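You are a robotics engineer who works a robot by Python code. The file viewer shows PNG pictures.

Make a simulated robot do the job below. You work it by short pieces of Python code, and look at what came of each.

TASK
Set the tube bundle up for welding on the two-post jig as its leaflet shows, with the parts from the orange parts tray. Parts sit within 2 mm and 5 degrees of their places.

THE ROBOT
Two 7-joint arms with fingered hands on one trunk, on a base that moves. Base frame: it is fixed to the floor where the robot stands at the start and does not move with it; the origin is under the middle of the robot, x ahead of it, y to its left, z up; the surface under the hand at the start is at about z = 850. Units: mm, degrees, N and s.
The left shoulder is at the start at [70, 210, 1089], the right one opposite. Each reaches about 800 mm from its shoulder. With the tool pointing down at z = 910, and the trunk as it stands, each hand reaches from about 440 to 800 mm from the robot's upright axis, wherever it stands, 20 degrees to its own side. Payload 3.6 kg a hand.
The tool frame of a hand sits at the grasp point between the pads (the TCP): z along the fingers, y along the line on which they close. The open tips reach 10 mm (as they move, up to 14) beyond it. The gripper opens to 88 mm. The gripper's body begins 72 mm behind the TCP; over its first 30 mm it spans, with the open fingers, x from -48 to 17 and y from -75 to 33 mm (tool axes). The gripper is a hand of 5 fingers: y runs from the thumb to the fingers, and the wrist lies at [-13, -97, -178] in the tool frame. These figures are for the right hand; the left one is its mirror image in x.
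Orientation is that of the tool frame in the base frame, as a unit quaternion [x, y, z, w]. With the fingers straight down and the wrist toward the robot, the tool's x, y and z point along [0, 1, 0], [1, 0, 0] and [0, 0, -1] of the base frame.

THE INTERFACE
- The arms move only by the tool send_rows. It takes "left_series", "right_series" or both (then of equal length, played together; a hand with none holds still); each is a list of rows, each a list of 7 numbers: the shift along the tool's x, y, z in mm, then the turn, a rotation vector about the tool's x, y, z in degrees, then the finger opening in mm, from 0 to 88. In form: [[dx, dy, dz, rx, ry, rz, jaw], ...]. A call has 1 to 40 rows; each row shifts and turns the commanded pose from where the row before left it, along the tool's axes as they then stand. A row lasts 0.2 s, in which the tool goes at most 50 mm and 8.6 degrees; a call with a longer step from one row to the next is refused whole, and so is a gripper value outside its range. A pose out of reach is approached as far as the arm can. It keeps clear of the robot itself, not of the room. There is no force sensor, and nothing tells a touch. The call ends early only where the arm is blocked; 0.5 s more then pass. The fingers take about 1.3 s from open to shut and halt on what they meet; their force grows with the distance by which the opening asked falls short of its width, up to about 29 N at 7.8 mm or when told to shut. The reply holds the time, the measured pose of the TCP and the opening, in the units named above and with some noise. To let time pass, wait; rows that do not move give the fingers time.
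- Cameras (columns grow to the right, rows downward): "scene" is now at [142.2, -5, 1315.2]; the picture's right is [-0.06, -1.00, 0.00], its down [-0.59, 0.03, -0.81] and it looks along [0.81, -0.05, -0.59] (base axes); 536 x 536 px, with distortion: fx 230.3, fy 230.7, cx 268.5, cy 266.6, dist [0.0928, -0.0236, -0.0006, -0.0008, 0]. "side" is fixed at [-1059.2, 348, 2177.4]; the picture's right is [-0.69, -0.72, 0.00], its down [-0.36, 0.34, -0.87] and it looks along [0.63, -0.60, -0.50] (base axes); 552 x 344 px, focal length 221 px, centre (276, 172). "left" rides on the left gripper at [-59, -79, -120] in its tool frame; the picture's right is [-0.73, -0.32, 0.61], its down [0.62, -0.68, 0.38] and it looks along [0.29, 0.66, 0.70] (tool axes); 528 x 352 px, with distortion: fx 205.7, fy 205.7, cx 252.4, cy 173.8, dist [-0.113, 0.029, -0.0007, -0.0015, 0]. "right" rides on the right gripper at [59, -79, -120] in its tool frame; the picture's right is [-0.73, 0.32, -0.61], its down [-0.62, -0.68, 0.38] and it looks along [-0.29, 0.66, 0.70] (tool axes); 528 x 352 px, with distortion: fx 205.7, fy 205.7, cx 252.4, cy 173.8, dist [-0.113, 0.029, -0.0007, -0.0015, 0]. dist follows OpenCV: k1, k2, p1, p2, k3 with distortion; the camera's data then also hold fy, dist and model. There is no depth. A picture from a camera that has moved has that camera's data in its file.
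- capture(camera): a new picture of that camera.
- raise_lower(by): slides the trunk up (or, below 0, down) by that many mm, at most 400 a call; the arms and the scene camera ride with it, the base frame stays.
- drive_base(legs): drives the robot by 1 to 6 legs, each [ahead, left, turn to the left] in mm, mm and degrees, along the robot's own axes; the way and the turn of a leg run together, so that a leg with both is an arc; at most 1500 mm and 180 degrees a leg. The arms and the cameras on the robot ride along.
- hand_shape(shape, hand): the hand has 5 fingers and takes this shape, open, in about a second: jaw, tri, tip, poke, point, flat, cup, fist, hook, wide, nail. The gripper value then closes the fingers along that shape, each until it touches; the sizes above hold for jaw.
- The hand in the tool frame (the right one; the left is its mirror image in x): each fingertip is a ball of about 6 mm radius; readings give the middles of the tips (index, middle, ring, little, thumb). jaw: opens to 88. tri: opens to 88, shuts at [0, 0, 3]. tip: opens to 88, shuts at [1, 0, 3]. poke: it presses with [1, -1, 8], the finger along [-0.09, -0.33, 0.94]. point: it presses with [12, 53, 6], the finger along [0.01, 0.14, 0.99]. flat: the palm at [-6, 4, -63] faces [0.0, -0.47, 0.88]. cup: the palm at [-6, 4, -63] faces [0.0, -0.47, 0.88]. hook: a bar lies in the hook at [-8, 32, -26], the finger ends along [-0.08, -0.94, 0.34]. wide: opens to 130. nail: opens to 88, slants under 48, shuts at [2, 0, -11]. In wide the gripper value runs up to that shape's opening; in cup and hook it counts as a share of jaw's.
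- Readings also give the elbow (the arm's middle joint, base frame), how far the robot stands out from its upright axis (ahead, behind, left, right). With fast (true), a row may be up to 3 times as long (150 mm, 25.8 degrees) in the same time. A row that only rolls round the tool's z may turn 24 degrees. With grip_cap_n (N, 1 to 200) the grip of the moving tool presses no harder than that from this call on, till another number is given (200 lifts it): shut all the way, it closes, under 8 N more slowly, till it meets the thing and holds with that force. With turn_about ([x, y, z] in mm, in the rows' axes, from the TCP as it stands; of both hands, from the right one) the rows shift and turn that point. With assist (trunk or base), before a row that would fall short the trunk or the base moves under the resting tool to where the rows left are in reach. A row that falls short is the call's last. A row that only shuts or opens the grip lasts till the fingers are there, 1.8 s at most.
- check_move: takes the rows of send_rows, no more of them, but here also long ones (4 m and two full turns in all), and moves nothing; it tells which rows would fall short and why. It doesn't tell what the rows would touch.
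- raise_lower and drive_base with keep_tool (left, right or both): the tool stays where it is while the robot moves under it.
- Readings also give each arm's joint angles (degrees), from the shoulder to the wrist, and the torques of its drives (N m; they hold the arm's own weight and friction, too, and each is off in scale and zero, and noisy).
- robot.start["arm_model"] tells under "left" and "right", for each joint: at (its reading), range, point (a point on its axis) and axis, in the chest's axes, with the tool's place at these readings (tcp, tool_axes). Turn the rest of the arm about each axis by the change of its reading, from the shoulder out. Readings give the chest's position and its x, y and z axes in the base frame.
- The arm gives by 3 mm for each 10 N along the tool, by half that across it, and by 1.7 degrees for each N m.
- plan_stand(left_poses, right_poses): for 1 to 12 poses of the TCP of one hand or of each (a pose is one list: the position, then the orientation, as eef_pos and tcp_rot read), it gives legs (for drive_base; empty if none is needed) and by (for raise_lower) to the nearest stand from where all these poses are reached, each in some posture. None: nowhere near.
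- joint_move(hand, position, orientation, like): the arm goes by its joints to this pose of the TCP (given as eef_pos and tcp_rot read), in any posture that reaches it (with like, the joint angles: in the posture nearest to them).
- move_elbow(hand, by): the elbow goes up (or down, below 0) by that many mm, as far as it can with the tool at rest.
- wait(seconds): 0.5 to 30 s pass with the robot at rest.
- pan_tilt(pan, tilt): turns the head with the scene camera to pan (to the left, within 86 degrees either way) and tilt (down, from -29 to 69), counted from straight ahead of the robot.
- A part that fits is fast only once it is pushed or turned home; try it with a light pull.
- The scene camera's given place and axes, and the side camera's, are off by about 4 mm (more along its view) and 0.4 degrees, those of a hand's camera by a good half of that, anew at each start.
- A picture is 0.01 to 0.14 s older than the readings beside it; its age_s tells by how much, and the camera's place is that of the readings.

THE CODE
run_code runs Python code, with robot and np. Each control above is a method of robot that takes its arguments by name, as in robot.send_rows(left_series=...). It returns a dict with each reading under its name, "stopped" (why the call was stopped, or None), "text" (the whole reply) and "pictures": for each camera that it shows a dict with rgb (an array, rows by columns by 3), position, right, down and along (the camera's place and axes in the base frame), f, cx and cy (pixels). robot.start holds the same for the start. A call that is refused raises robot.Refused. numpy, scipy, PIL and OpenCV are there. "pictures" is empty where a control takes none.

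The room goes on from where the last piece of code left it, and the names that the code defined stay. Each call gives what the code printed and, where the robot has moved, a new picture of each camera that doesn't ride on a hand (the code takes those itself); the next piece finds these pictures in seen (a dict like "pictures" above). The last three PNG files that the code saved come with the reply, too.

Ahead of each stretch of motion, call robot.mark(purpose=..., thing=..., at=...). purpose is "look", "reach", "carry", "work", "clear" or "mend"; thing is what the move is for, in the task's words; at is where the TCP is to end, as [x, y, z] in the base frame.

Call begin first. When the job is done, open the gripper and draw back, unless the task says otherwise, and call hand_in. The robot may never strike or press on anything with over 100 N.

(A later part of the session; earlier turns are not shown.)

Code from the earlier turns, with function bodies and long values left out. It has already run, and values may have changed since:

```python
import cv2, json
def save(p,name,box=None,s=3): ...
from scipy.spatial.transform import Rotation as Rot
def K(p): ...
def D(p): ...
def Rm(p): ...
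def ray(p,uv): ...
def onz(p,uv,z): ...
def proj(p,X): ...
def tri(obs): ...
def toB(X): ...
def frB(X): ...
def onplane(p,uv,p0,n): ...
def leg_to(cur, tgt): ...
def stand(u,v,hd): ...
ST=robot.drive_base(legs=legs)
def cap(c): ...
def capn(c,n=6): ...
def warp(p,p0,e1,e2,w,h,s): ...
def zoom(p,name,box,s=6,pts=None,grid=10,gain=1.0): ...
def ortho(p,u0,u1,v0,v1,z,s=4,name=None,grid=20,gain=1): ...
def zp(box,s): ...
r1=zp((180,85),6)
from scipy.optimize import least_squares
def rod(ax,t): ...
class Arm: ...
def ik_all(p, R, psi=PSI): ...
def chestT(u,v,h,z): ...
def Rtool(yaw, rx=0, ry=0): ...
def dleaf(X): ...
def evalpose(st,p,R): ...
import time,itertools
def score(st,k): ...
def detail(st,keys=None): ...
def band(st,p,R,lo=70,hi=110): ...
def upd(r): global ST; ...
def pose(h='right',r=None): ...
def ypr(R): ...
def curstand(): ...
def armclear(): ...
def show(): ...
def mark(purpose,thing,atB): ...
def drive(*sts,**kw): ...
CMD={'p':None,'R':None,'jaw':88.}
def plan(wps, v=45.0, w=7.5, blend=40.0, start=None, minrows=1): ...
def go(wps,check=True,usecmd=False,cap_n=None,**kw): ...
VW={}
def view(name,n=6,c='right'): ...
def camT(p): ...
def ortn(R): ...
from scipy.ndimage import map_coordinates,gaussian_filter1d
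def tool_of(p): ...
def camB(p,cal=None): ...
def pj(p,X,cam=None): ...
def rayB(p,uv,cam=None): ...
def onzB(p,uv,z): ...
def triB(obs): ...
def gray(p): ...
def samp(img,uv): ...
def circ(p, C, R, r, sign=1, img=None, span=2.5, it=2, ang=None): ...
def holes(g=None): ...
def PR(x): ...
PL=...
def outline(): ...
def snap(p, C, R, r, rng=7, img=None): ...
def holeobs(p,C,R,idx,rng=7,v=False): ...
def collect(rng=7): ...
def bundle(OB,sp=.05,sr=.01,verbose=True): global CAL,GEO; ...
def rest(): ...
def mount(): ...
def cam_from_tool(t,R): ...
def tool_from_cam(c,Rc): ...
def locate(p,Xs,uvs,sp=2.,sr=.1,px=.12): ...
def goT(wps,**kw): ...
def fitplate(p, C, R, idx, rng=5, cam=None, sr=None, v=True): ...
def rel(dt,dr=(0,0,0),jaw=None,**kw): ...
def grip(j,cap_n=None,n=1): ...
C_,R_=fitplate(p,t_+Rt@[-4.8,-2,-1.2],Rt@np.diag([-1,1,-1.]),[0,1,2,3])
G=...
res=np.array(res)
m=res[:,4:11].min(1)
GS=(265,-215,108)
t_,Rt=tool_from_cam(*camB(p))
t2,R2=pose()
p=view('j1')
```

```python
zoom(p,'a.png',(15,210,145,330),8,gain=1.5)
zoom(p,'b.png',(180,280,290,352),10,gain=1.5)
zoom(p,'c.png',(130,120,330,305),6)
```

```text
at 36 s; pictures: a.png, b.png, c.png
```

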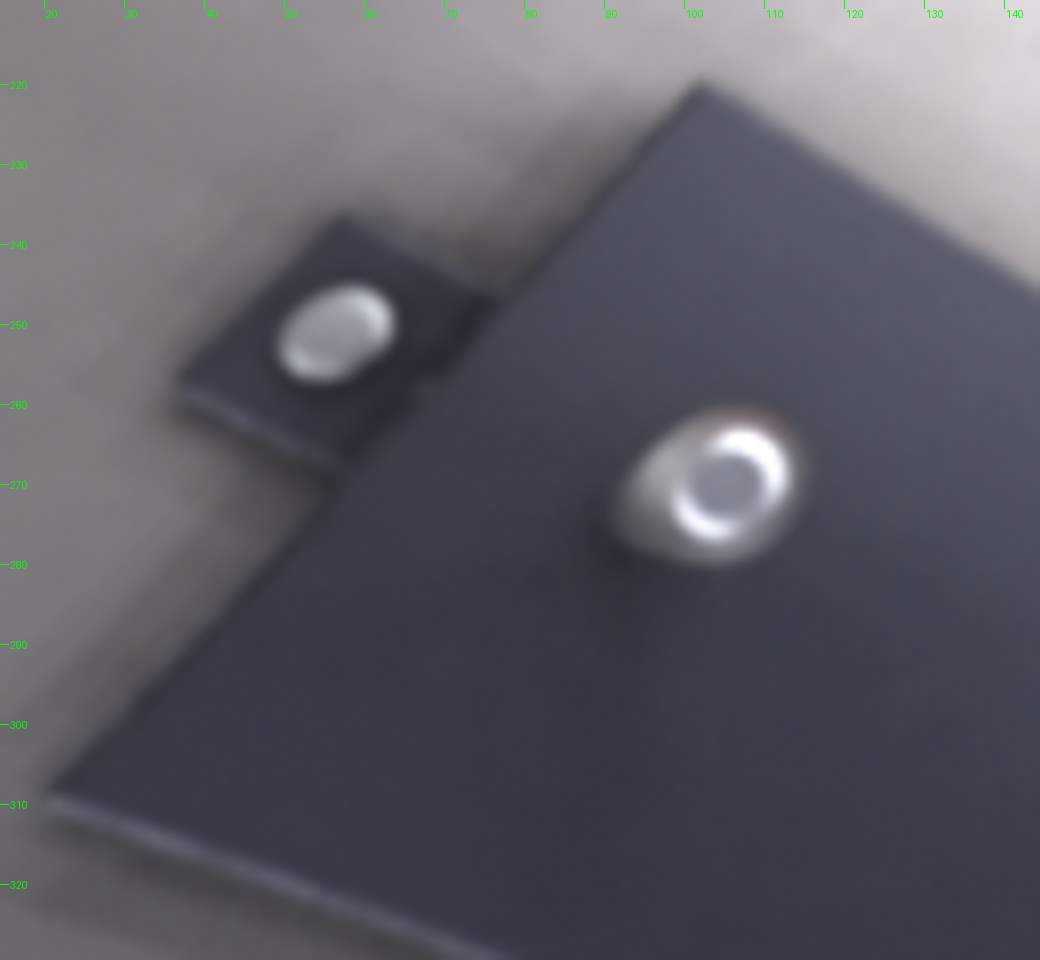

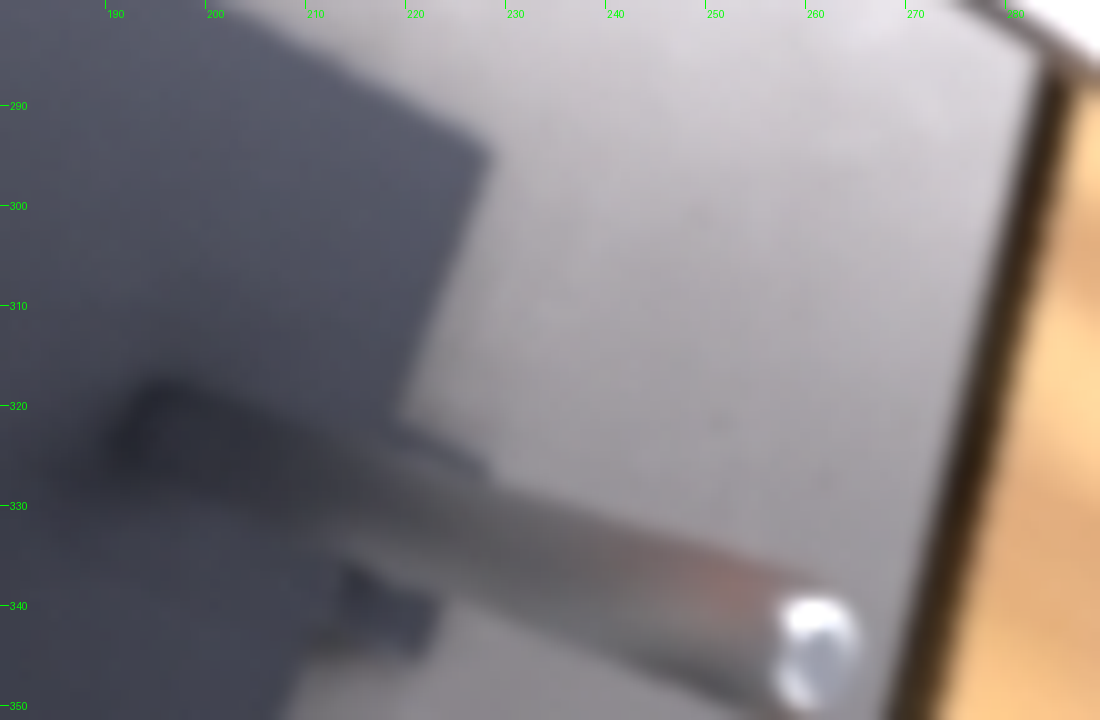

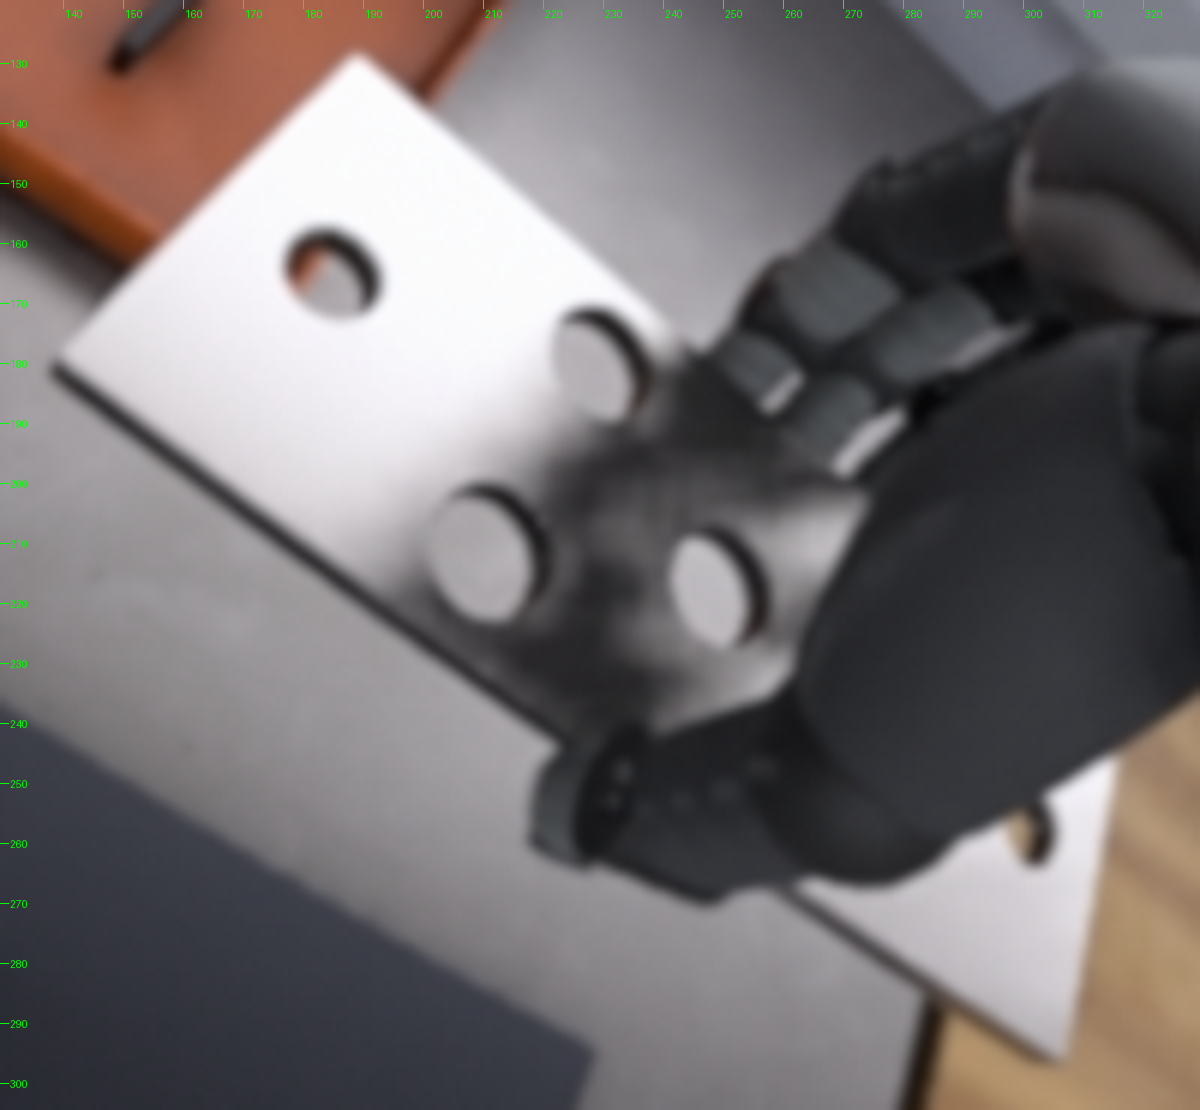

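```python
def seg(A,Bb,n,m=0.):
    A=np.array(A,float);Bb=np.array(Bb,float);L=np.linalg.norm(Bb-A);d=(Bb-A)/L
    return A+np.linspace(m,L-m,n)[:,None]*d,np.tile(d,(n,1))
def ring(C,r,n=24,a0=0,a1=360):
    th=np.radians(np.linspace(a0,a1,n,endpoint=(a1-a0)<360))
    return np.array(C,float)+r*np.c_[np.cos(th),np.sin(th),0*th],np.c_[-np.sin(th),np.cos(th),0*th]
def cat(L): return np.vstack([x[0] for x in L]),np.vstack([x[1] for x in L])
def splines(p):
    if 'spl' not in p:
        from scipy.ndimage import spline_filter
        p['spl']=[spline_filter(np.asarray(p['rgb'],float)[...,c],3,mode='nearest') for c in range(3)]
    return p['spl']
def findedges(p,uv,nrm,span,thr=3.):
    s_=np.arange(-span-1,span+1.01,.25);Q=uv[:,None]+s_[None,:,None]*nrm[:,None]
    I=np.stack([map_coordinates(S,[Q[...,1],Q[...,0]],order=3,mode='nearest',prefilter=False) for S in splines(p)],-1)
    g=np.sqrt((np.gradient(gaussian_filter1d(I,1.2,axis=1,mode='nearest'),.25,axis=1)**2).mean(-1))
    pk=np.zeros_like(g,bool);pk[:,1:-1]=(g[:,1:-1]>g[:,:-2])&(g[:,1:-1]>=g[:,2:]);pk&=np.abs(s_)<=span
    sc=np.where(pk,g*np.exp(-.5*(s_/(span*.6))**2),0);k=np.clip(sc.argmax(1),1,len(s_)-2);i=np.arange(len(k))
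    a_,b_,c_=g[i,k-1],g[i,k],g[i,k+1];d=s_[k]+.25*np.clip(.5*(a_-c_)/(a_-2*b_+c_-1e-9),-1,1)
    H_,W_=p['rgb'].shape[:2]
    ok=(sc.max(1)>0)&(b_>thr)&(uv[:,0]>2)&(uv[:,0]<W_-3)&(uv[:,1]>2)&(uv[:,1]<H_-3)
    return uv+d[:,None]*nrm,ok,b_
def edgefit(p,model,x0,prior,spans=(4,2.5,1.5),mask=None,thr=3.,px=.25,cam=None):
    # model(x)->(X,T) in bench frame
    x=np.array(x0,float);x0=x.copy();prior=np.array(prior,float)
    for sp in spans:
        X,T=model(x);uv=pj(p,X,cam);t_=pj(p,X+.1*T,cam)-uv;t_/=np.linalg.norm(t_,axis=1)[:,None];n=np.c_[-t_[:,1],t_[:,0]]
        E,ok,g=findedges(p,uv,n,sp,thr)
        if mask is not None:
            ii=np.clip(np.round(uv).astype(int),0,[mask.shape[1]-1,mask.shape[0]-1]);ok&=~mask[ii[:,1],ii[:,0]]
        w=np.clip(g/10,.3,1)
        f=lambda y:np.r_[(((pj(p,model(y)[0],cam)-E)*n).sum(1)*w)[ok]/px,(y-x0)/prior]
        s_=least_squares(f,x,loss='soft_l1' if sp>2 else 'cauchy',f_scale=1.);x=s_.x
    r=((pj(p,model(x)[0],cam)-E)*n).sum(1)[ok]
    sd=np.sqrt(np.diag(np.linalg.inv(s_.jac.T@s_.jac)))
    return x,dict(n=int(ok.sum()),med=round(float(np.median(np.abs(r))),3),sd=sd.round(2).tolist(),uv=pj(p,model(x)[0],cam)[ok],E=E[ok],r=r)
def polymask(polys):
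    m=np.zeros((352,528),np.uint8)
    for q in polys: cv2.fillPoly(m,[np.array(q,np.int32)],1)
    return m>0
HM_PLATE=polymask([[(240,176),(262,150),(300,120),(527,120),(527,351),(370,351),(370,228),(316,250),(290,262),(280,271),(262,272),(245,273),(215,266),(214,244),(232,236),(256,230),(262,206),(255,198)]])
PD=np.array([75,27.5,5.1,7.1])
def plate_edges(d=None,idx=range(7)):
    a_,b_,r1,r2=PD if d is None else d;H=holes([60,28,15])
    return cat([seg([-a_,b_,0],[a_,b_,0],60,3),seg([a_,b_,0],[a_,-b_,0],22,3),seg([a_,-b_,0],[-a_,-b_,0],60,3),seg([-a_,-b_,0],[-a_,b_,0],22,3)]+[ring(H[i],r1 if i in(0,6) else r2) for i in idx])
def rv(x): return Rot.from_rotvec(x,degrees=True).as_matrix()
def fitplate2(p,C,R,mask=None,spans=(4,2.5,1.5),geom=False,cam=None,v=True):
    def model(x):
        X,T=plate_edges(x[6:] if geom else None);Rx=rv(x[3:6])@R;return X@Rx.T+C+x[:3],T@Rx.T
    x,i=edgefit(p,model,np.r_[np.zeros(6),PD] if geom else np.zeros(6),[10]*3+[10]*3+([1]*4 if geom else []),spans,mask,cam=cam)
    C2=C+x[:3];R2=rv(x[3:6])@R
    if v: print('plate',C2.round(2).tolist(),Rot.from_matrix(R2).as_euler('ZYX',degrees=True).round(2).tolist(),x[6:].round(2).tolist(),'n',i['n'],'med',i['med'],'sd',i['sd'][:6])
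    return C2,R2,i
GEO=np.array([60.,28,15])
for k in ['b1','b2','b3','b4']:
    fitplate2(VW[k],*PR(PL['B']),HM_PLATE|polymask([[(205,250),(280,180),(330,250),(225,290)]]),geom=True)
FL=np.diag([-1,1,-1.])
def inhand(p,C,R):
    t_,Rt=tool_from_cam(*camB(p));return Rt.T@(C-t_),Rt.T@R
def held(p,H): 
    t_,Rt=tool_from_cam(*camB(p));return t_+Rt@H[0],Rt@H[1]
def prH(H): print(' in tool',H[0].round(2).tolist(),Rot.from_matrix(H[1]@FL).as_rotvec(degrees=True).round(2).tolist())
H0=(np.array([-4.8,-2,-1.2]),FL)
for k in ['b5','b6','b7','j1']:
    C_,R_,i=fitplate2(VW[k],*held(VW[k],H0),HM_PLATE);HB=inhand(VW[k],C_,R_);prH(HB)
zoom(p,'c.png',(130,120,330,305),6,i['uv'])
```

```text
plate [453.98, 356.26, 873.13] [3.25, 0.0, -0.41] [75.36, 27.54, 4.55, 6.73] n 332 med 0.061 sd [0.06, 0.1, 0.41, 0.6, 0.25, 0.07]
plate [453.34, 358.97, 872.66] [3.34, 0.12, -0.49] [75.21, 27.37, 5.0, 7.04] n 268 med 0.099 sd [0.06, 0.08, 0.28, 0.44, 0.17, 0.05]
plate [451.87, 355.58, 873.19] [3.23, -0.01, -0.26] [75.13, 27.15, 5.19, 7.27] n 189 med 0.069 sd [0.06, 0.13, 0.22, 0.28, 0.11, 0.06]
plate [452.5, 356.39, 872.41] [3.31, -0.21, -0.09] [75.17, 27.15, 5.31, 7.3] n 174 med 0.05 sd [0.05, 0.12, 0.16, 0.23, 0.08, 0.05]
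plate [452.9, 354.09, 872.67] [2.88, -0.21, -1.16] [] n 206 med 0.121 sd [0.03, 0.08, 0.11, 0.16, 0.1, 0.06]
 in tool [-4.67, -2.07, -1.76] [1.27, -0.25, 0.29]
plate [653.49, 318.34, 1018.13] [-0.56, 0.15, -0.44] [] n 204 med 0.171 sd [0.05, 0.09, 0.13, 0.19, 0.14, 0.07]
 in tool [-4.86, -1.53, -0.55] [0.48, -0.02, 0.81]
plate [656.69, 318.61, 1018.35] [-1.01, -0.08, -0.44] [] n 207 med 0.18 sd [0.05, 0.1, 0.14, 0.2, 0.15, 0.08]
 in tool [-4.88, -1.52, -0.4] [0.38, 0.14, 0.86]
plate [643.71, 230.28, 1006.92] [-1.3, -0.88, -0.38] [] n 206 med 0.175 sd [0.04, 0.1, 0.13, 0.19, 0.14, 0.07]
 in tool [-4.79, -1.59, -0.21] [0.34, -0.62, 1.06]
at 36 s; pictures: c.png
```

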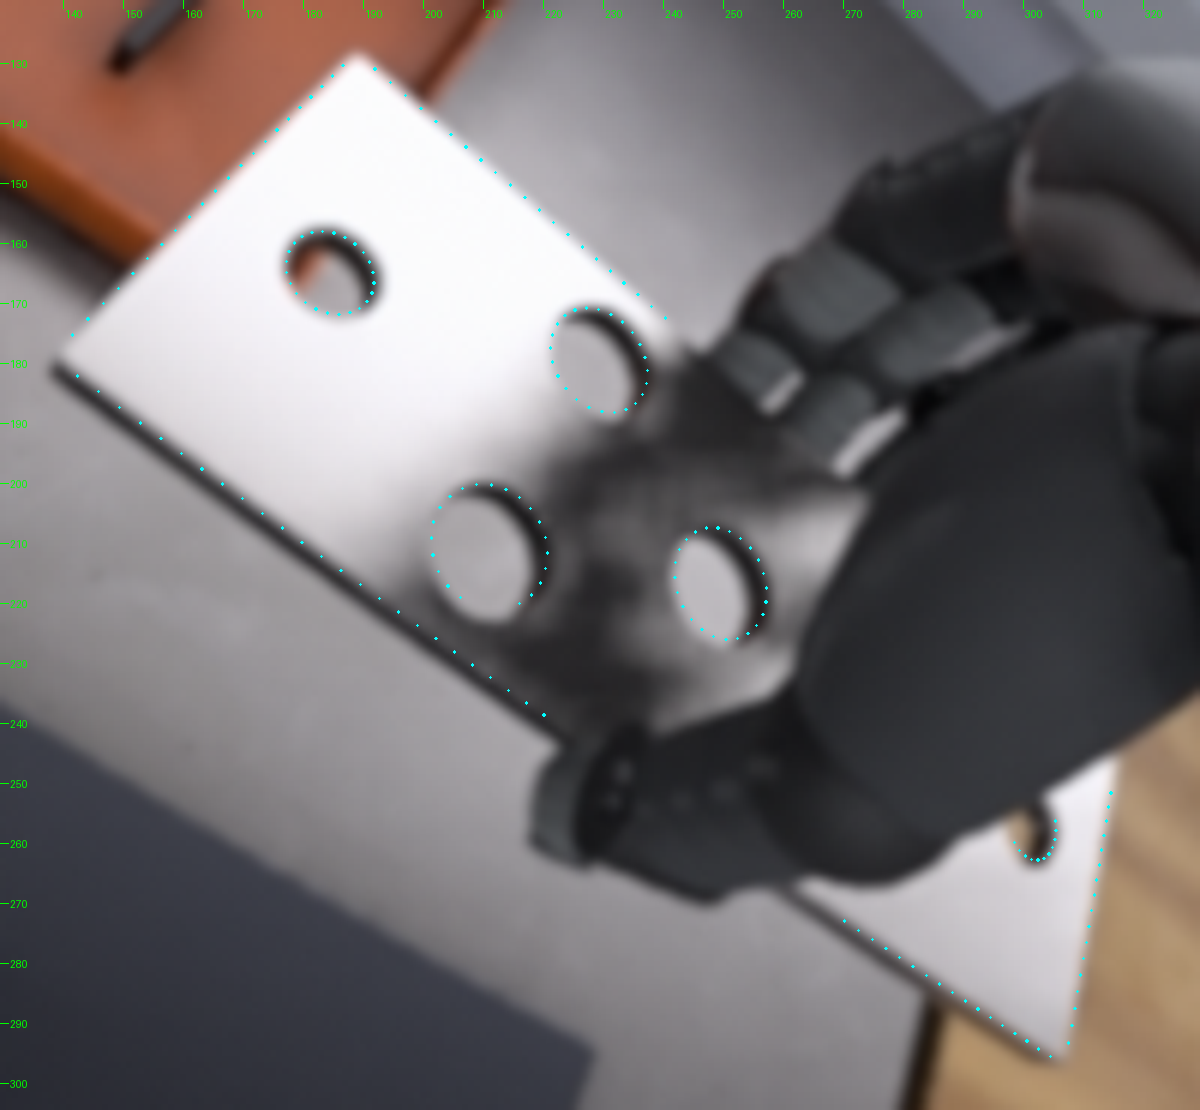

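```python
GAM=2.2
def splines(p):
    if p.get('splg')!=GAM:
        from scipy.ndimage import spline_filter
        p['spl']=[spline_filter(255*(np.asarray(p['rgb'],float)[...,c]/255)**GAM,3,mode='nearest') for c in range(3)];p['splg']=GAM
    return p['spl']
def findedges(p,uv,nrm,span,thr=3.):
    s_=np.arange(-span-1,span+1.01,.25);Q=uv[:,None]+s_[None,:,None]*nrm[:,None]
    I=np.stack([map_coordinates(S,[Q[...,1],Q[...,0]],order=3,mode='nearest',prefilter=False) for S in splines(p)],-1)
    g=np.sqrt((np.gradient(gaussian_filter1d(I,1.2,axis=1,mode='nearest'),.25,axis=1)**2).mean(-1))
    J=255*(np.clip(I,0,None)/255)**(1/GAM);gj=np.sqrt((np.gradient(gaussian_filter1d(J,1.2,axis=1,mode='nearest'),.25,axis=1)**2).mean(-1))
    pk=np.zeros_like(g,bool);pk[:,1:-1]=(g[:,1:-1]>g[:,:-2])&(g[:,1:-1]>=g[:,2:]);pk&=np.abs(s_)<=span
    sc=np.where(pk,gj*np.exp(-.5*(s_/(span*.6))**2),0);k=np.clip(sc.argmax(1),1,len(s_)-2);i=np.arange(len(k))
    a_,b_,c_=g[i,k-1],g[i,k],g[i,k+1];d=s_[k]+.25*np.clip(.5*(a_-c_)/(a_-2*b_+c_-1e-9),-1,1)
    H_,W_=p['rgb'].shape[:2]
    ok=(sc.max(1)>0)&(gj[i,k]>thr)&(uv[:,0]>2)&(uv[:,0]<W_-3)&(uv[:,1]>2)&(uv[:,1]<H_-3)
    return uv+d[:,None]*nrm,ok,gj[i,k]
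for GAM in (2.2,):
  for k in ['b1','b2','b3','b4']:
    fitplate2(VW[k],*PR(PL['B']),HM_PLATE|polymask([[(205,250),(280,180),(330,250),(225,290)]]),geom=True)
PD=np.array([75,27,5.5,7.5])
for k in ['b5','b6','b7','j1']:
    C_,R_,i=fitplate2(VW[k],*held(VW[k],H0),HM_PLATE);HB=inhand(VW[k],C_,R_);prH(HB)
def cyl(cam_c,A,Bb,r,n=20):
    A=np.array(A,float);Bb=np.array(Bb,float);d=(Bb-A)/np.linalg.norm(Bb-A);w=cam_c-A;w=w-d*(w@d);L=np.linalg.norm(w);w/=L;s_=np.cross(d,w)
    ca=min(r/L,.99);sa=np.sqrt(1-ca*ca)
    return cat([seg(A+r*(ca*w+k*sa*s_),Bb+r*(ca*w+k*sa*s_),n) for k in (1,-1)])
p=VW['j1'];fa=zp((15,210),8);fb=zp((180,280),10)
print(onzB(p,[fa(702,80),fa(45,800),fb(492,150)],870),onzB(p,[fa(727,484),fb(822,657)],981),onzB(p,[fb(150,430)],870))
print(triB([(p,fa(727,484)),(VW['p1'],r1(434,735))]),triB([(p,fa(702,80)),(VW['p1'],r1(216,682))]))
```

```text
plate [453.98, 356.33, 873.23] [3.28, 0.17, -1.12] [74.8, 26.94, 5.52, 7.64] n 332 med 0.063 sd [0.06, 0.1, 0.42, 0.61, 0.25, 0.07]
plate [453.34, 359.05, 872.55] [3.33, 0.2, -0.83] [74.85, 26.94, 5.67, 7.66] n 267 med 0.09 sd [0.06, 0.08, 0.27, 0.46, 0.17, 0.06]
plate [451.89, 355.71, 873.04] [3.24, -0.05, 0.06] [74.82, 26.69, 5.73, 7.74] n 192 med 0.049 sd [0.05, 0.14, 0.23, 0.27, 0.11, 0.05]
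plate [452.51, 356.51, 872.27] [3.33, -0.19, -0.13] [74.89, 26.78, 5.79, 7.74] n 175 med 0.049 sd [0.05, 0.12, 0.17, 0.23, 0.08, 0.05]
plate [453.16, 354.28, 872.34] [2.94, -0.1, -0.75] [] n 205 med 0.122 sd [0.03, 0.07, 0.1, 0.15, 0.09, 0.05]
 in tool [-4.94, -1.9, -1.44] [0.86, -0.14, 0.22]
plate [653.8, 318.24, 1018.21] [-0.42, 0.56, -0.23] [] n 204 med 0.133 sd [0.03, 0.08, 0.1, 0.16, 0.1, 0.05]
 in tool [-5.17, -1.64, -0.63] [0.27, 0.39, 0.66]
plate [656.99, 318.52, 1018.39] [-0.89, 0.3, -0.22] [] n 205 med 0.141 sd [0.03, 0.07, 0.1, 0.16, 0.09, 0.05]
 in tool [-5.18, -1.62, -0.44] [0.15, 0.51, 0.74]
plate [644.06, 230.12, 1007.09] [-1.12, -0.37, -0.21] [] n 207 med 0.168 sd [0.03, 0.08, 0.11, 0.17, 0.11, 0.06]
 in tool [-5.14, -1.75, -0.39] [0.16, -0.11, 0.88]
[[556.3 202.7 870. ]
 [557.3 115.5 870. ]
 [731.8 203.6 870. ]] [[585.6 159.5 981. ]
 [709.1 160.6 981. ]] [[702.9 159.3 870. ]]
(array([585.4, 159.5, 983.5]), [[-0.1, -0.26], [0.04, 0.08]]) (array([555.8, 203.9, 863. ]), [[0.04, 0.24], [-0.02, -0.12]])
at 36 s; pictures: none, as the robot has not moved
```

```python
GAM=1.5
JG=np.array([90,44,119.,4.5,2.2])  # half length, half width, post height, post radius, flat top radius
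def jig_edges(C,R,g,cam_c,z0=8,base=True,tops=True,z1=8):
    a_,b_,h,rp,rt=g;L=[]
    if base: L+=[seg([-a_,b_,0],[a_,b_,0],50,4),seg([a_,b_,0],[a_,14,0],10,3),seg([-a_,14,0],[-a_,b_,0],10,3),seg([-a_,-b_,0],[-a_,-14,0],10,3)]
    cl=R.T@(cam_c-C)
    for s_ in (-60,60):
        L.append(cyl(cl,[s_,0,z0],[s_,0,h-z1],rp,24))
        if tops: L.append(ring([s_,0,h],rt,16))
    X,T=cat(L);return X@R.T+C,T@R.T
JC=np.array([645.5,160,865.]);JY=0.4
def jm(x): return jig_edges(x[:3],rv([0,0,x[3]]),x[4:],camB(p)[0])
x,i=edgefit(p,jm,np.r_[JC,JY,JG],[5,5,5,2,3,3,6,1,1],(4,3,2,1.5),thr=1.5);print(x.round(2).tolist(),i['n'],i['med'],i['sd'])
zoom(p,'a.png',(10,205,290,352),4.5,i['uv'],gain=1.5)
zoom(p,'b.png',(85,255,125,290),22,i['uv'],gain=1.2)
```

```text
[645.55, 159.74, 866.02, 0.41, 89.8, 44.71, 118.3, 4.99, 2.16] 201 0.122 [0.05, 0.03, 0.39, 0.03, 0.14, 0.1, 0.46, 0.04, 0.04]
at 36 s; pictures: a.png, b.png
```

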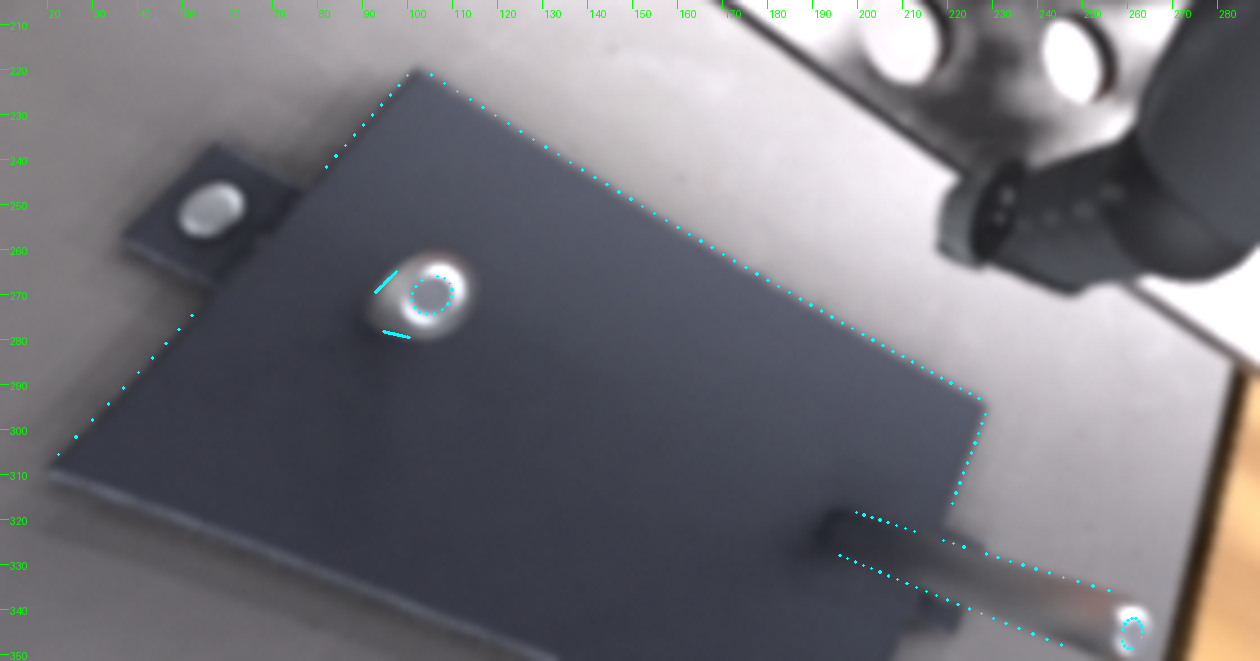

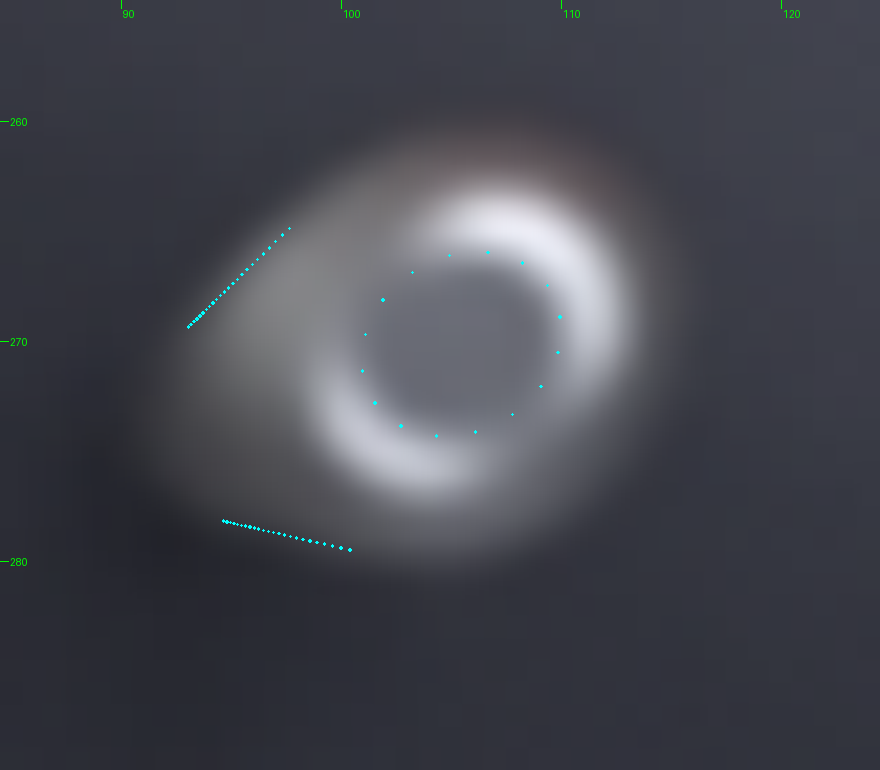

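```python
JC=x[:3].copy();JY=x[3];JG=np.array([90,45,118.2,5,2.2])
C_,R_,i=fitplate2(p,*held(p,HB),HM_PLATE);HB=inhand(p,C_,R_);prH(HB)
def partwp(C,R,Ct,Rt,jaw=None):
    dR=Rt@R.T
    return (np.array(Ct)+dR@(CMD['p']-C),dR@CMD['R'],jaw)
RJ=rv([0,0,JY])
go([partwp(C_,R_,JC+[0,12,137],RJ),partwp(C_,R_,JC+[0,0,127],RJ)],usecmd=True,v=25,blend=8)
p=view('j2');save(p,'r.png',None,2)
C_,R_,i=fitplate2(p,*held(p,HB),HM_PLATE);prH(inhand(p,C_,R_))
X,T=jig_edges(JC,RJ,JG,camB(p)[0])
zoom(p,'a.png',(110,120,330,330),5.5,pj(p,X),gain=1.1)
```

```text
plate [643.96, 229.84, 1007.36] [-1.09, -0.27, -0.07] [] n 208 med 0.105 sd [0.03, 0.07, 0.09, 0.14, 0.09, 0.05]
 in tool [-5.04, -2.03, -0.65] [0.01, -0.02, 0.85]
rows 5 err [-1.19, -0.44, -0.99] [-0.04, -0.02, -0.15]
t 37.8 tcp [640.3 161.4 992.7] yaw,rx,ry [91.34, -0.03, 0.25] open 44.7 q [  83.  117. -135.  123.    4.  -24.   80.] psi/clear [125. 178. 344.] stand [ 266.9 -215.2  108.  1387. ]
plate [645.1, 158.74, 992.91] [0.4, 0.32, 0.21] [] n 207 med 0.123 sd [0.04, 0.07, 0.1, 0.15, 0.09, 0.05]
 in tool [-5.17, -2.02, -0.5] [-0.15, -0.04, 0.88]
at 38 s; pictures: scene, side, r.png, a.png
```

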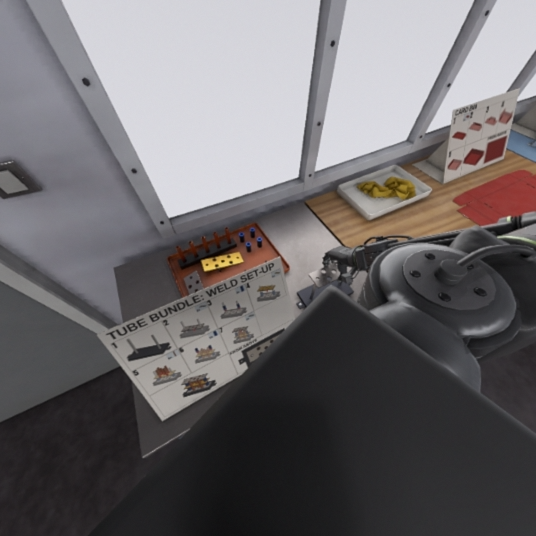

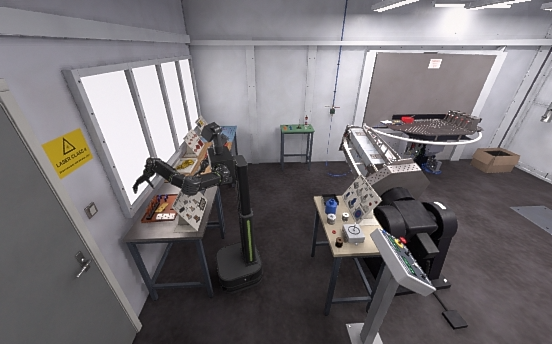

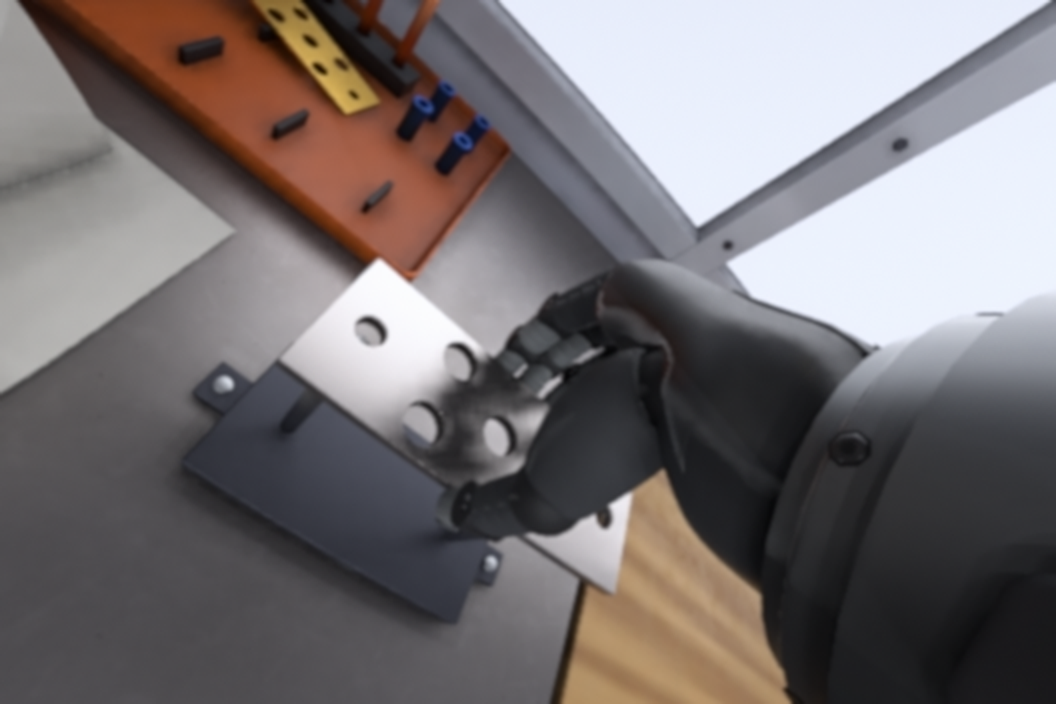

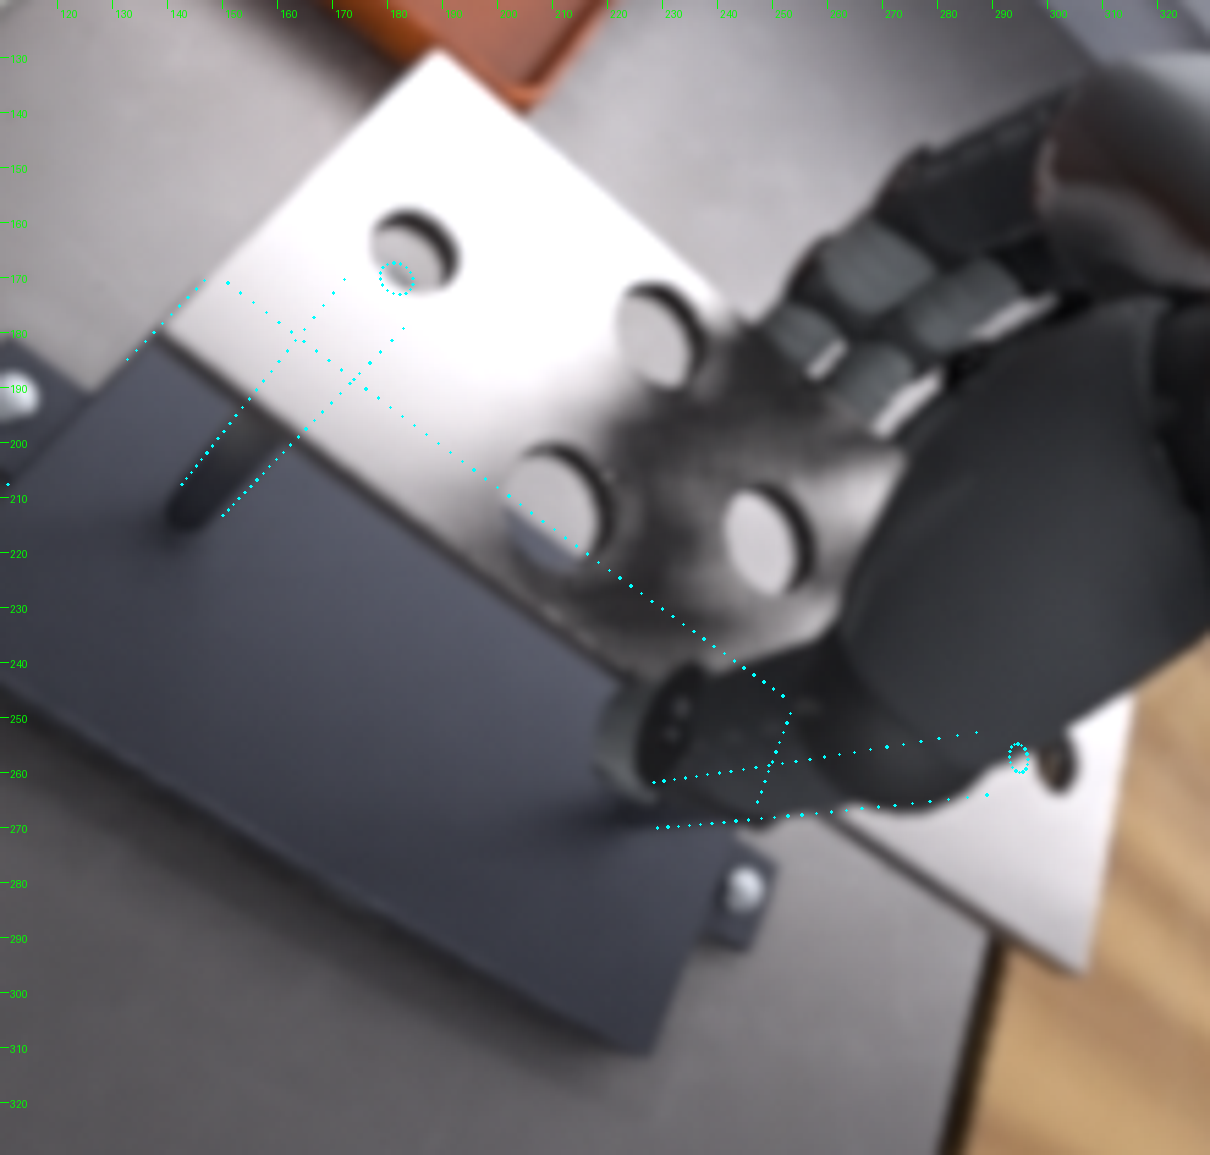

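```python
def jig_edges(C,R,g,cam_c,z0=8,base=True,tops=True,z1=6,near=True):
    a_,b_,h,rp,rt=g;L=[]
    if base: L+=[seg([-a_,b_,0],[a_,b_,0],50,4),seg([a_,b_,0],[a_,15,0],12,3),seg([a_,-b_,0],[a_,-15,0],12,3),seg([-a_,15,0],[-a_,b_,0],12,3),seg([-a_,-b_,0],[-a_,-15,0],12,3)]
    if base and near: L+=[seg([-a_,-b_,0],[a_,-b_,0],30,4)]
    cl=R.T@(cam_c-C)
    for s_ in (-60,60):
        L.append(cyl(cl,[s_,0,z0],[s_,0,h-z1],rp,30))
        if tops: L.append(ring([s_,0,h],rt,16))
    X,T=cat(L);return X@R.T+C,T@R.T
def platemask(p,C,R,th=4,cam=None,grow=3):
    o=np.array([[-75,27,0],[75,27,0],[75,-27,0],[-75,-27,0.]]);X=np.vstack([seg(o[i],o[(i+1)%4],10)[0] for i in range(4)])
    m=np.zeros((352,528),np.uint8)
    for dz in (0,-th): cv2.fillPoly(m,[np.round(pj(p,(X+[0,0,dz])@R.T+C,cam)).astype(np.int32)],1)
    return cv2.dilate(m,np.ones((2*grow+1,2*grow+1),np.uint8))>0
def fitjig(p,mask,tilt=.1,spans=(3,2,1.5),model=None,v=True,**kw):
    cc=camB(p)[0];piv=JC+[0,0,100]
    def m(x):
        R=rv(x[3:6]);C=piv+x[:3]+R@(JC-piv)
        return (model or jig_edges)(C,R@RJ,JG,cc,**kw)
    x,i=edgefit(p,m,np.zeros(6),[2,2,2,tilt,tilt,tilt],spans,mask,thr=1.5)
    R=rv(x[3:6]);C=piv+x[:3]+R@(JC-piv)
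    if v: print('jig shift',x.round(2).tolist(),'n',i['n'],'med',i['med'],'sd',i['sd'])
    return C,R@RJ,i
def tomap(Cj,Rj,C,R=None):
    Q=RJ@Rj.T
    return (JC+Q@(C-Cj)) if R is None else (JC+Q@(C-Cj),Q@R)
for k in ['j1','j2']:
    q=VW[k];Cp,Rp,_=fitplate2(q,*held(q,HB),HM_PLATE,v=False);mk=HM_PLATE|platemask(q,Cp,Rp)
    for tilt in (.1,2):
      for near in (False,True):
        Cj,Rj,i=fitjig(q,mk,tilt,near=near);Cm,Rm_=tomap(Cj,Rj,Cp,Rp);print('   plate rel jig',(Cm-JC).round(2).tolist(),Rot.from_matrix(RJ.T@Rm_).as_rotvec(degrees=True).round(2).tolist())
Cj,Rj,i=fitjig(q,mk,.1,near=True)
zoom(p,'a.png',(80,170,260,320),6.5,i['uv'],gain=2)
```

```text
jig shift [0.01, 0.03, -0.88, -0.04, -0.09, -0.01] n 232 med 0.133 sd [0.04, 0.03, 0.19, 0.03, 0.04, 0.02]
   plate rel jig [-1.54, 70.04, 142.27] [-0.03, -0.18, -1.49]
jig shift [0.01, 0.02, -0.89, -0.04, -0.1, -0.01] n 247 med 0.128 sd [0.04, 0.03, 0.16, 0.03, 0.04, 0.02]
   plate rel jig [-1.54, 70.04, 142.28] [-0.03, -0.17, -1.48]
jig shift [0.01, 0.03, -0.89, -0.05, -0.1, -0.01] n 232 med 0.132 sd [0.04, 0.03, 0.2, 0.03, 0.04, 0.03]
   plate rel jig [-1.53, 70.03, 142.28] [-0.02, -0.17, -1.49]
jig shift [0.01, 0.03, -0.9, -0.04, -0.1, -0.02] n 247 med 0.128 sd [0.04, 0.03, 0.16, 0.03, 0.04, 0.03]
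   plate rel jig [-1.54, 70.04, 142.29] [-0.03, -0.17, -1.48]
jig shift [-0.81, -0.44, -2.53, -0.01, -0.02, -0.05] n 53 med 0.085 sd [0.14, 0.3, 0.25, 0.1, 0.08, 0.11]
   plate rel jig [0.37, -0.57, 129.41] [0.22, 0.34, 0.05]
jig shift [-0.82, -0.66, -2.58, -0.02, -0.01, 0.06] n 84 med 0.1 sd [0.14, 0.19, 0.25, 0.1, 0.08, 0.06]
   plate rel jig [0.37, -0.35, 129.46] [0.23, 0.33, -0.06]
jig shift [-0.92, 0.29, -2.8, -0.39, -0.1, -0.19] n 53 med 0.087 sd [0.21, 1.34, 0.54, 0.92, 0.15, 0.23]
   plate rel jig [0.52, -1.5, 129.68] [0.61, 0.42, 0.19]
jig shift [-0.81, 0.72, -2.99, -0.83, 0.0, 0.07] n 84 med 0.086 sd [0.2, 1.27, 0.46, 0.76, 0.12, 0.07]
   plate rel jig [0.34, -2.16, 129.85] [1.05, 0.31, -0.07]
jig shift [-0.82, -0.66, -2.58, -0.02, -0.01, 0.06] n 84 med 0.1 sd [0.14, 0.19, 0.25, 0.1, 0.08, 0.06]
at 38 s; pictures: a.png
```

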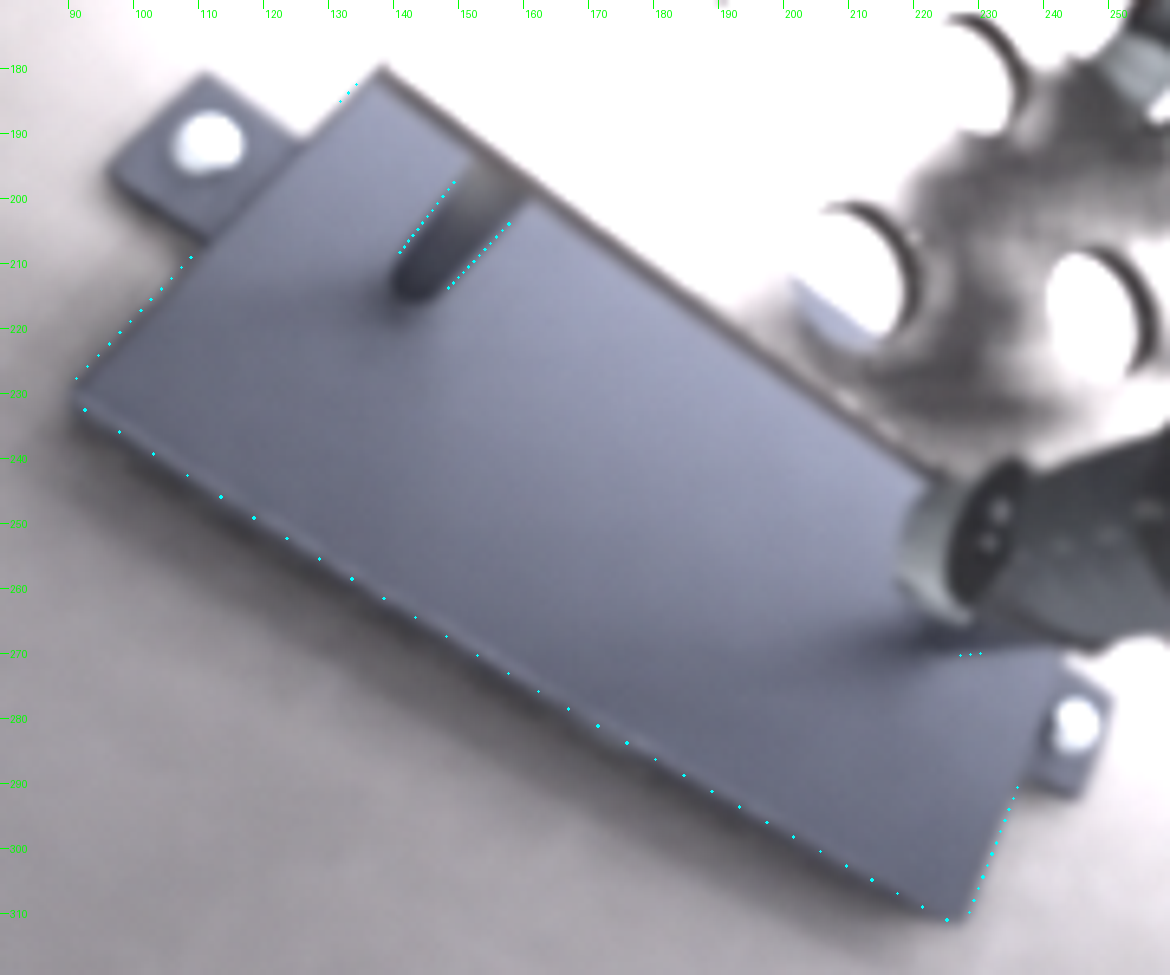

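```python
JG[2]=118.8
def platerel(q,H,th=4,v=True,**kw):
    Cp,Rp,ip=fitplate2(q,*held(q,H),HM_PLATE,v=False);mk=HM_PLATE|platemask(q,Cp,Rp,th)
    Cj,Rj,i=fitjig(q,mk,.1,v=v,**kw);Cm,Rm_=tomap(Cj,Rj,Cp,Rp);H2=inhand(q,Cp,Rp)
    if v: print('   plate rel jig',(Cm-JC).round(2).tolist(),Rot.from_matrix(RJ.T@Rm_).as_rotvec(degrees=True).round(2).tolist(),'med',ip['med']);prH(H2)
    return Cm,Rm_,H2
Cm,Rm_,HB=platerel(p,HB)
go([partwp(Cm,Rm_,JC+[0,0,125],RJ),partwp(Cm,Rm_,JC+[0,0,112],RJ)],usecmd=True,v=4,blend=1)
p=view('j3');zoom(p,'a.png',(80,120,330,330),5)
Cm,Rm_,HB=platerel(p,HB)
```

```text
jig shift [-0.82, -0.66, -2.58, -0.02, -0.01, 0.06] n 84 med 0.098 sd [0.14, 0.19, 0.25, 0.1, 0.08, 0.06]
   plate rel jig [0.37, -0.35, 129.46] [0.23, 0.33, -0.06] med 0.123
 in tool [-5.17, -2.02, -0.5] [-0.15, -0.04, 0.88]
rows 6 err [-1.56, -1.01, -0.29] [-0.15, -0.07, -0.21]
t 39.3 tcp [639.6 161.1 975.9] yaw,rx,ry [91.34, 0.32, -0.12] open 44.7 q [  90.  116. -142.  121.    3.  -25.   80.] psi/clear [124. 171. 344.] stand [ 266.4 -214.5  108.  1388.2]
jig shift [-0.1, 0.61, -1.28, 0.0, -0.01, 0.16] n 67 med 0.099 sd [0.17, 0.18, 0.24, 0.1, 0.09, 0.07]
   plate rel jig [-0.16, -0.3, 112.17] [0.01, -0.3, -0.09] med 0.144
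 in tool [-5.14, -1.99, -0.41] [-0.24, -0.2, 0.89]
at 39 s; pictures: scene, side, a.png
```

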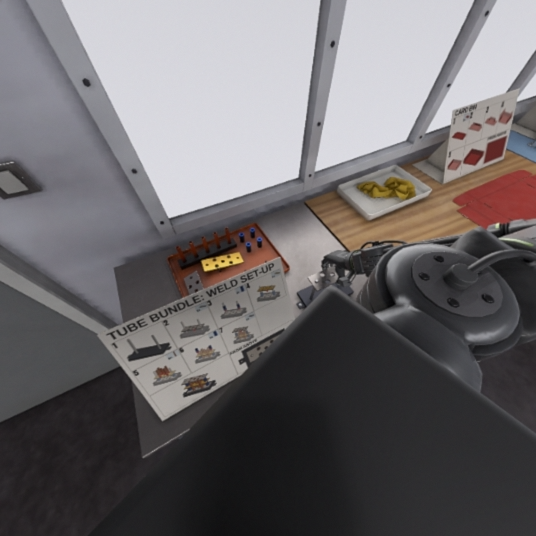

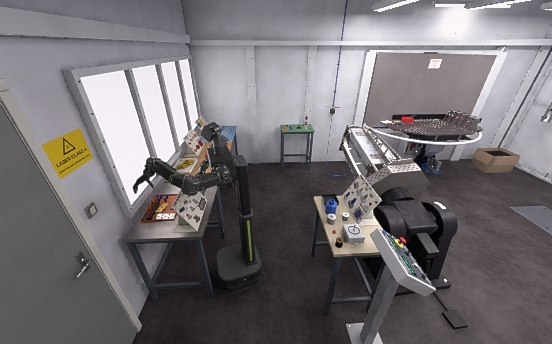

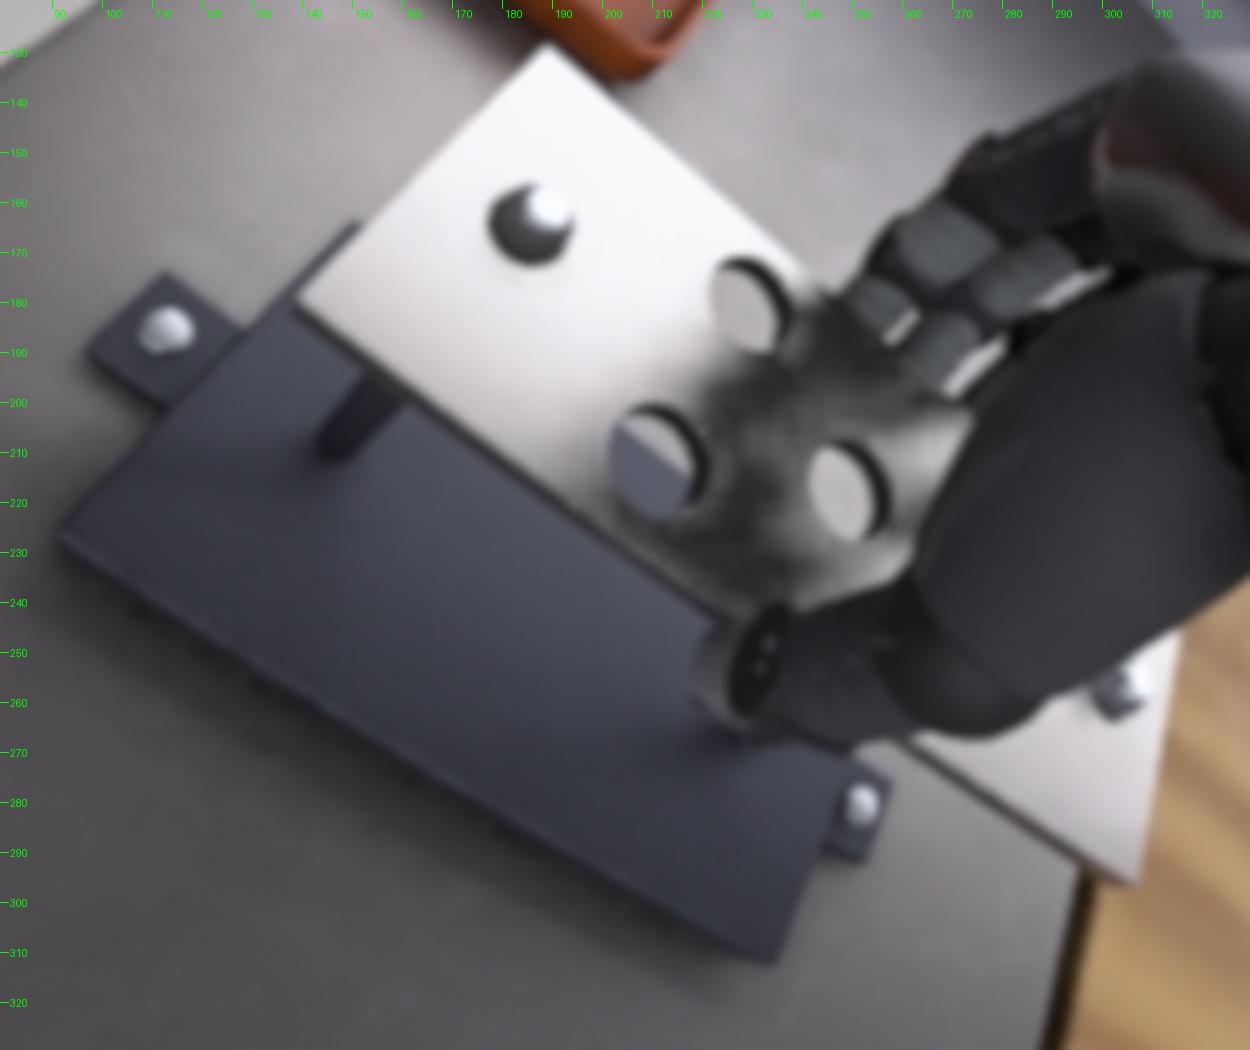

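```python
go([partwp(Cm,Rm_,JC+[0,0,12],Rm_)],usecmd=True,v=16)
p=view('j4');zoom(p,'a.png',(80,80,380,330),4)
Cm,Rm_,HB=platerel(p,HB)
```

```text
rows 8 err [-1.78, -0.17, -0.21] [0.06, 0.02, -0.1]
t 41.4 tcp [639.6 162.3 875.8] yaw,rx,ry [91.45, 0.11, -0.04] open 44.4 q [  62.   83. -144.  103.  -43.  -39.  150.] psi/clear [165. 143. 292.] stand [ 266.4 -213.7  108.  1386.4]
jig shift [-0.91, -0.15, -0.3, -0.24, -0.21, 0.1] n 140 med 0.144 sd [0.03, 0.14, 0.06, 0.08, 0.03, 0.05]
   plate rel jig [0.01, -0.45, 11.31] [0.43, 0.76, -0.03] med 0.076
 in tool [-5.33, -1.86, -0.18] [-0.2, 0.62, 1.04]
at 41 s; pictures: scene, side, a.png
```

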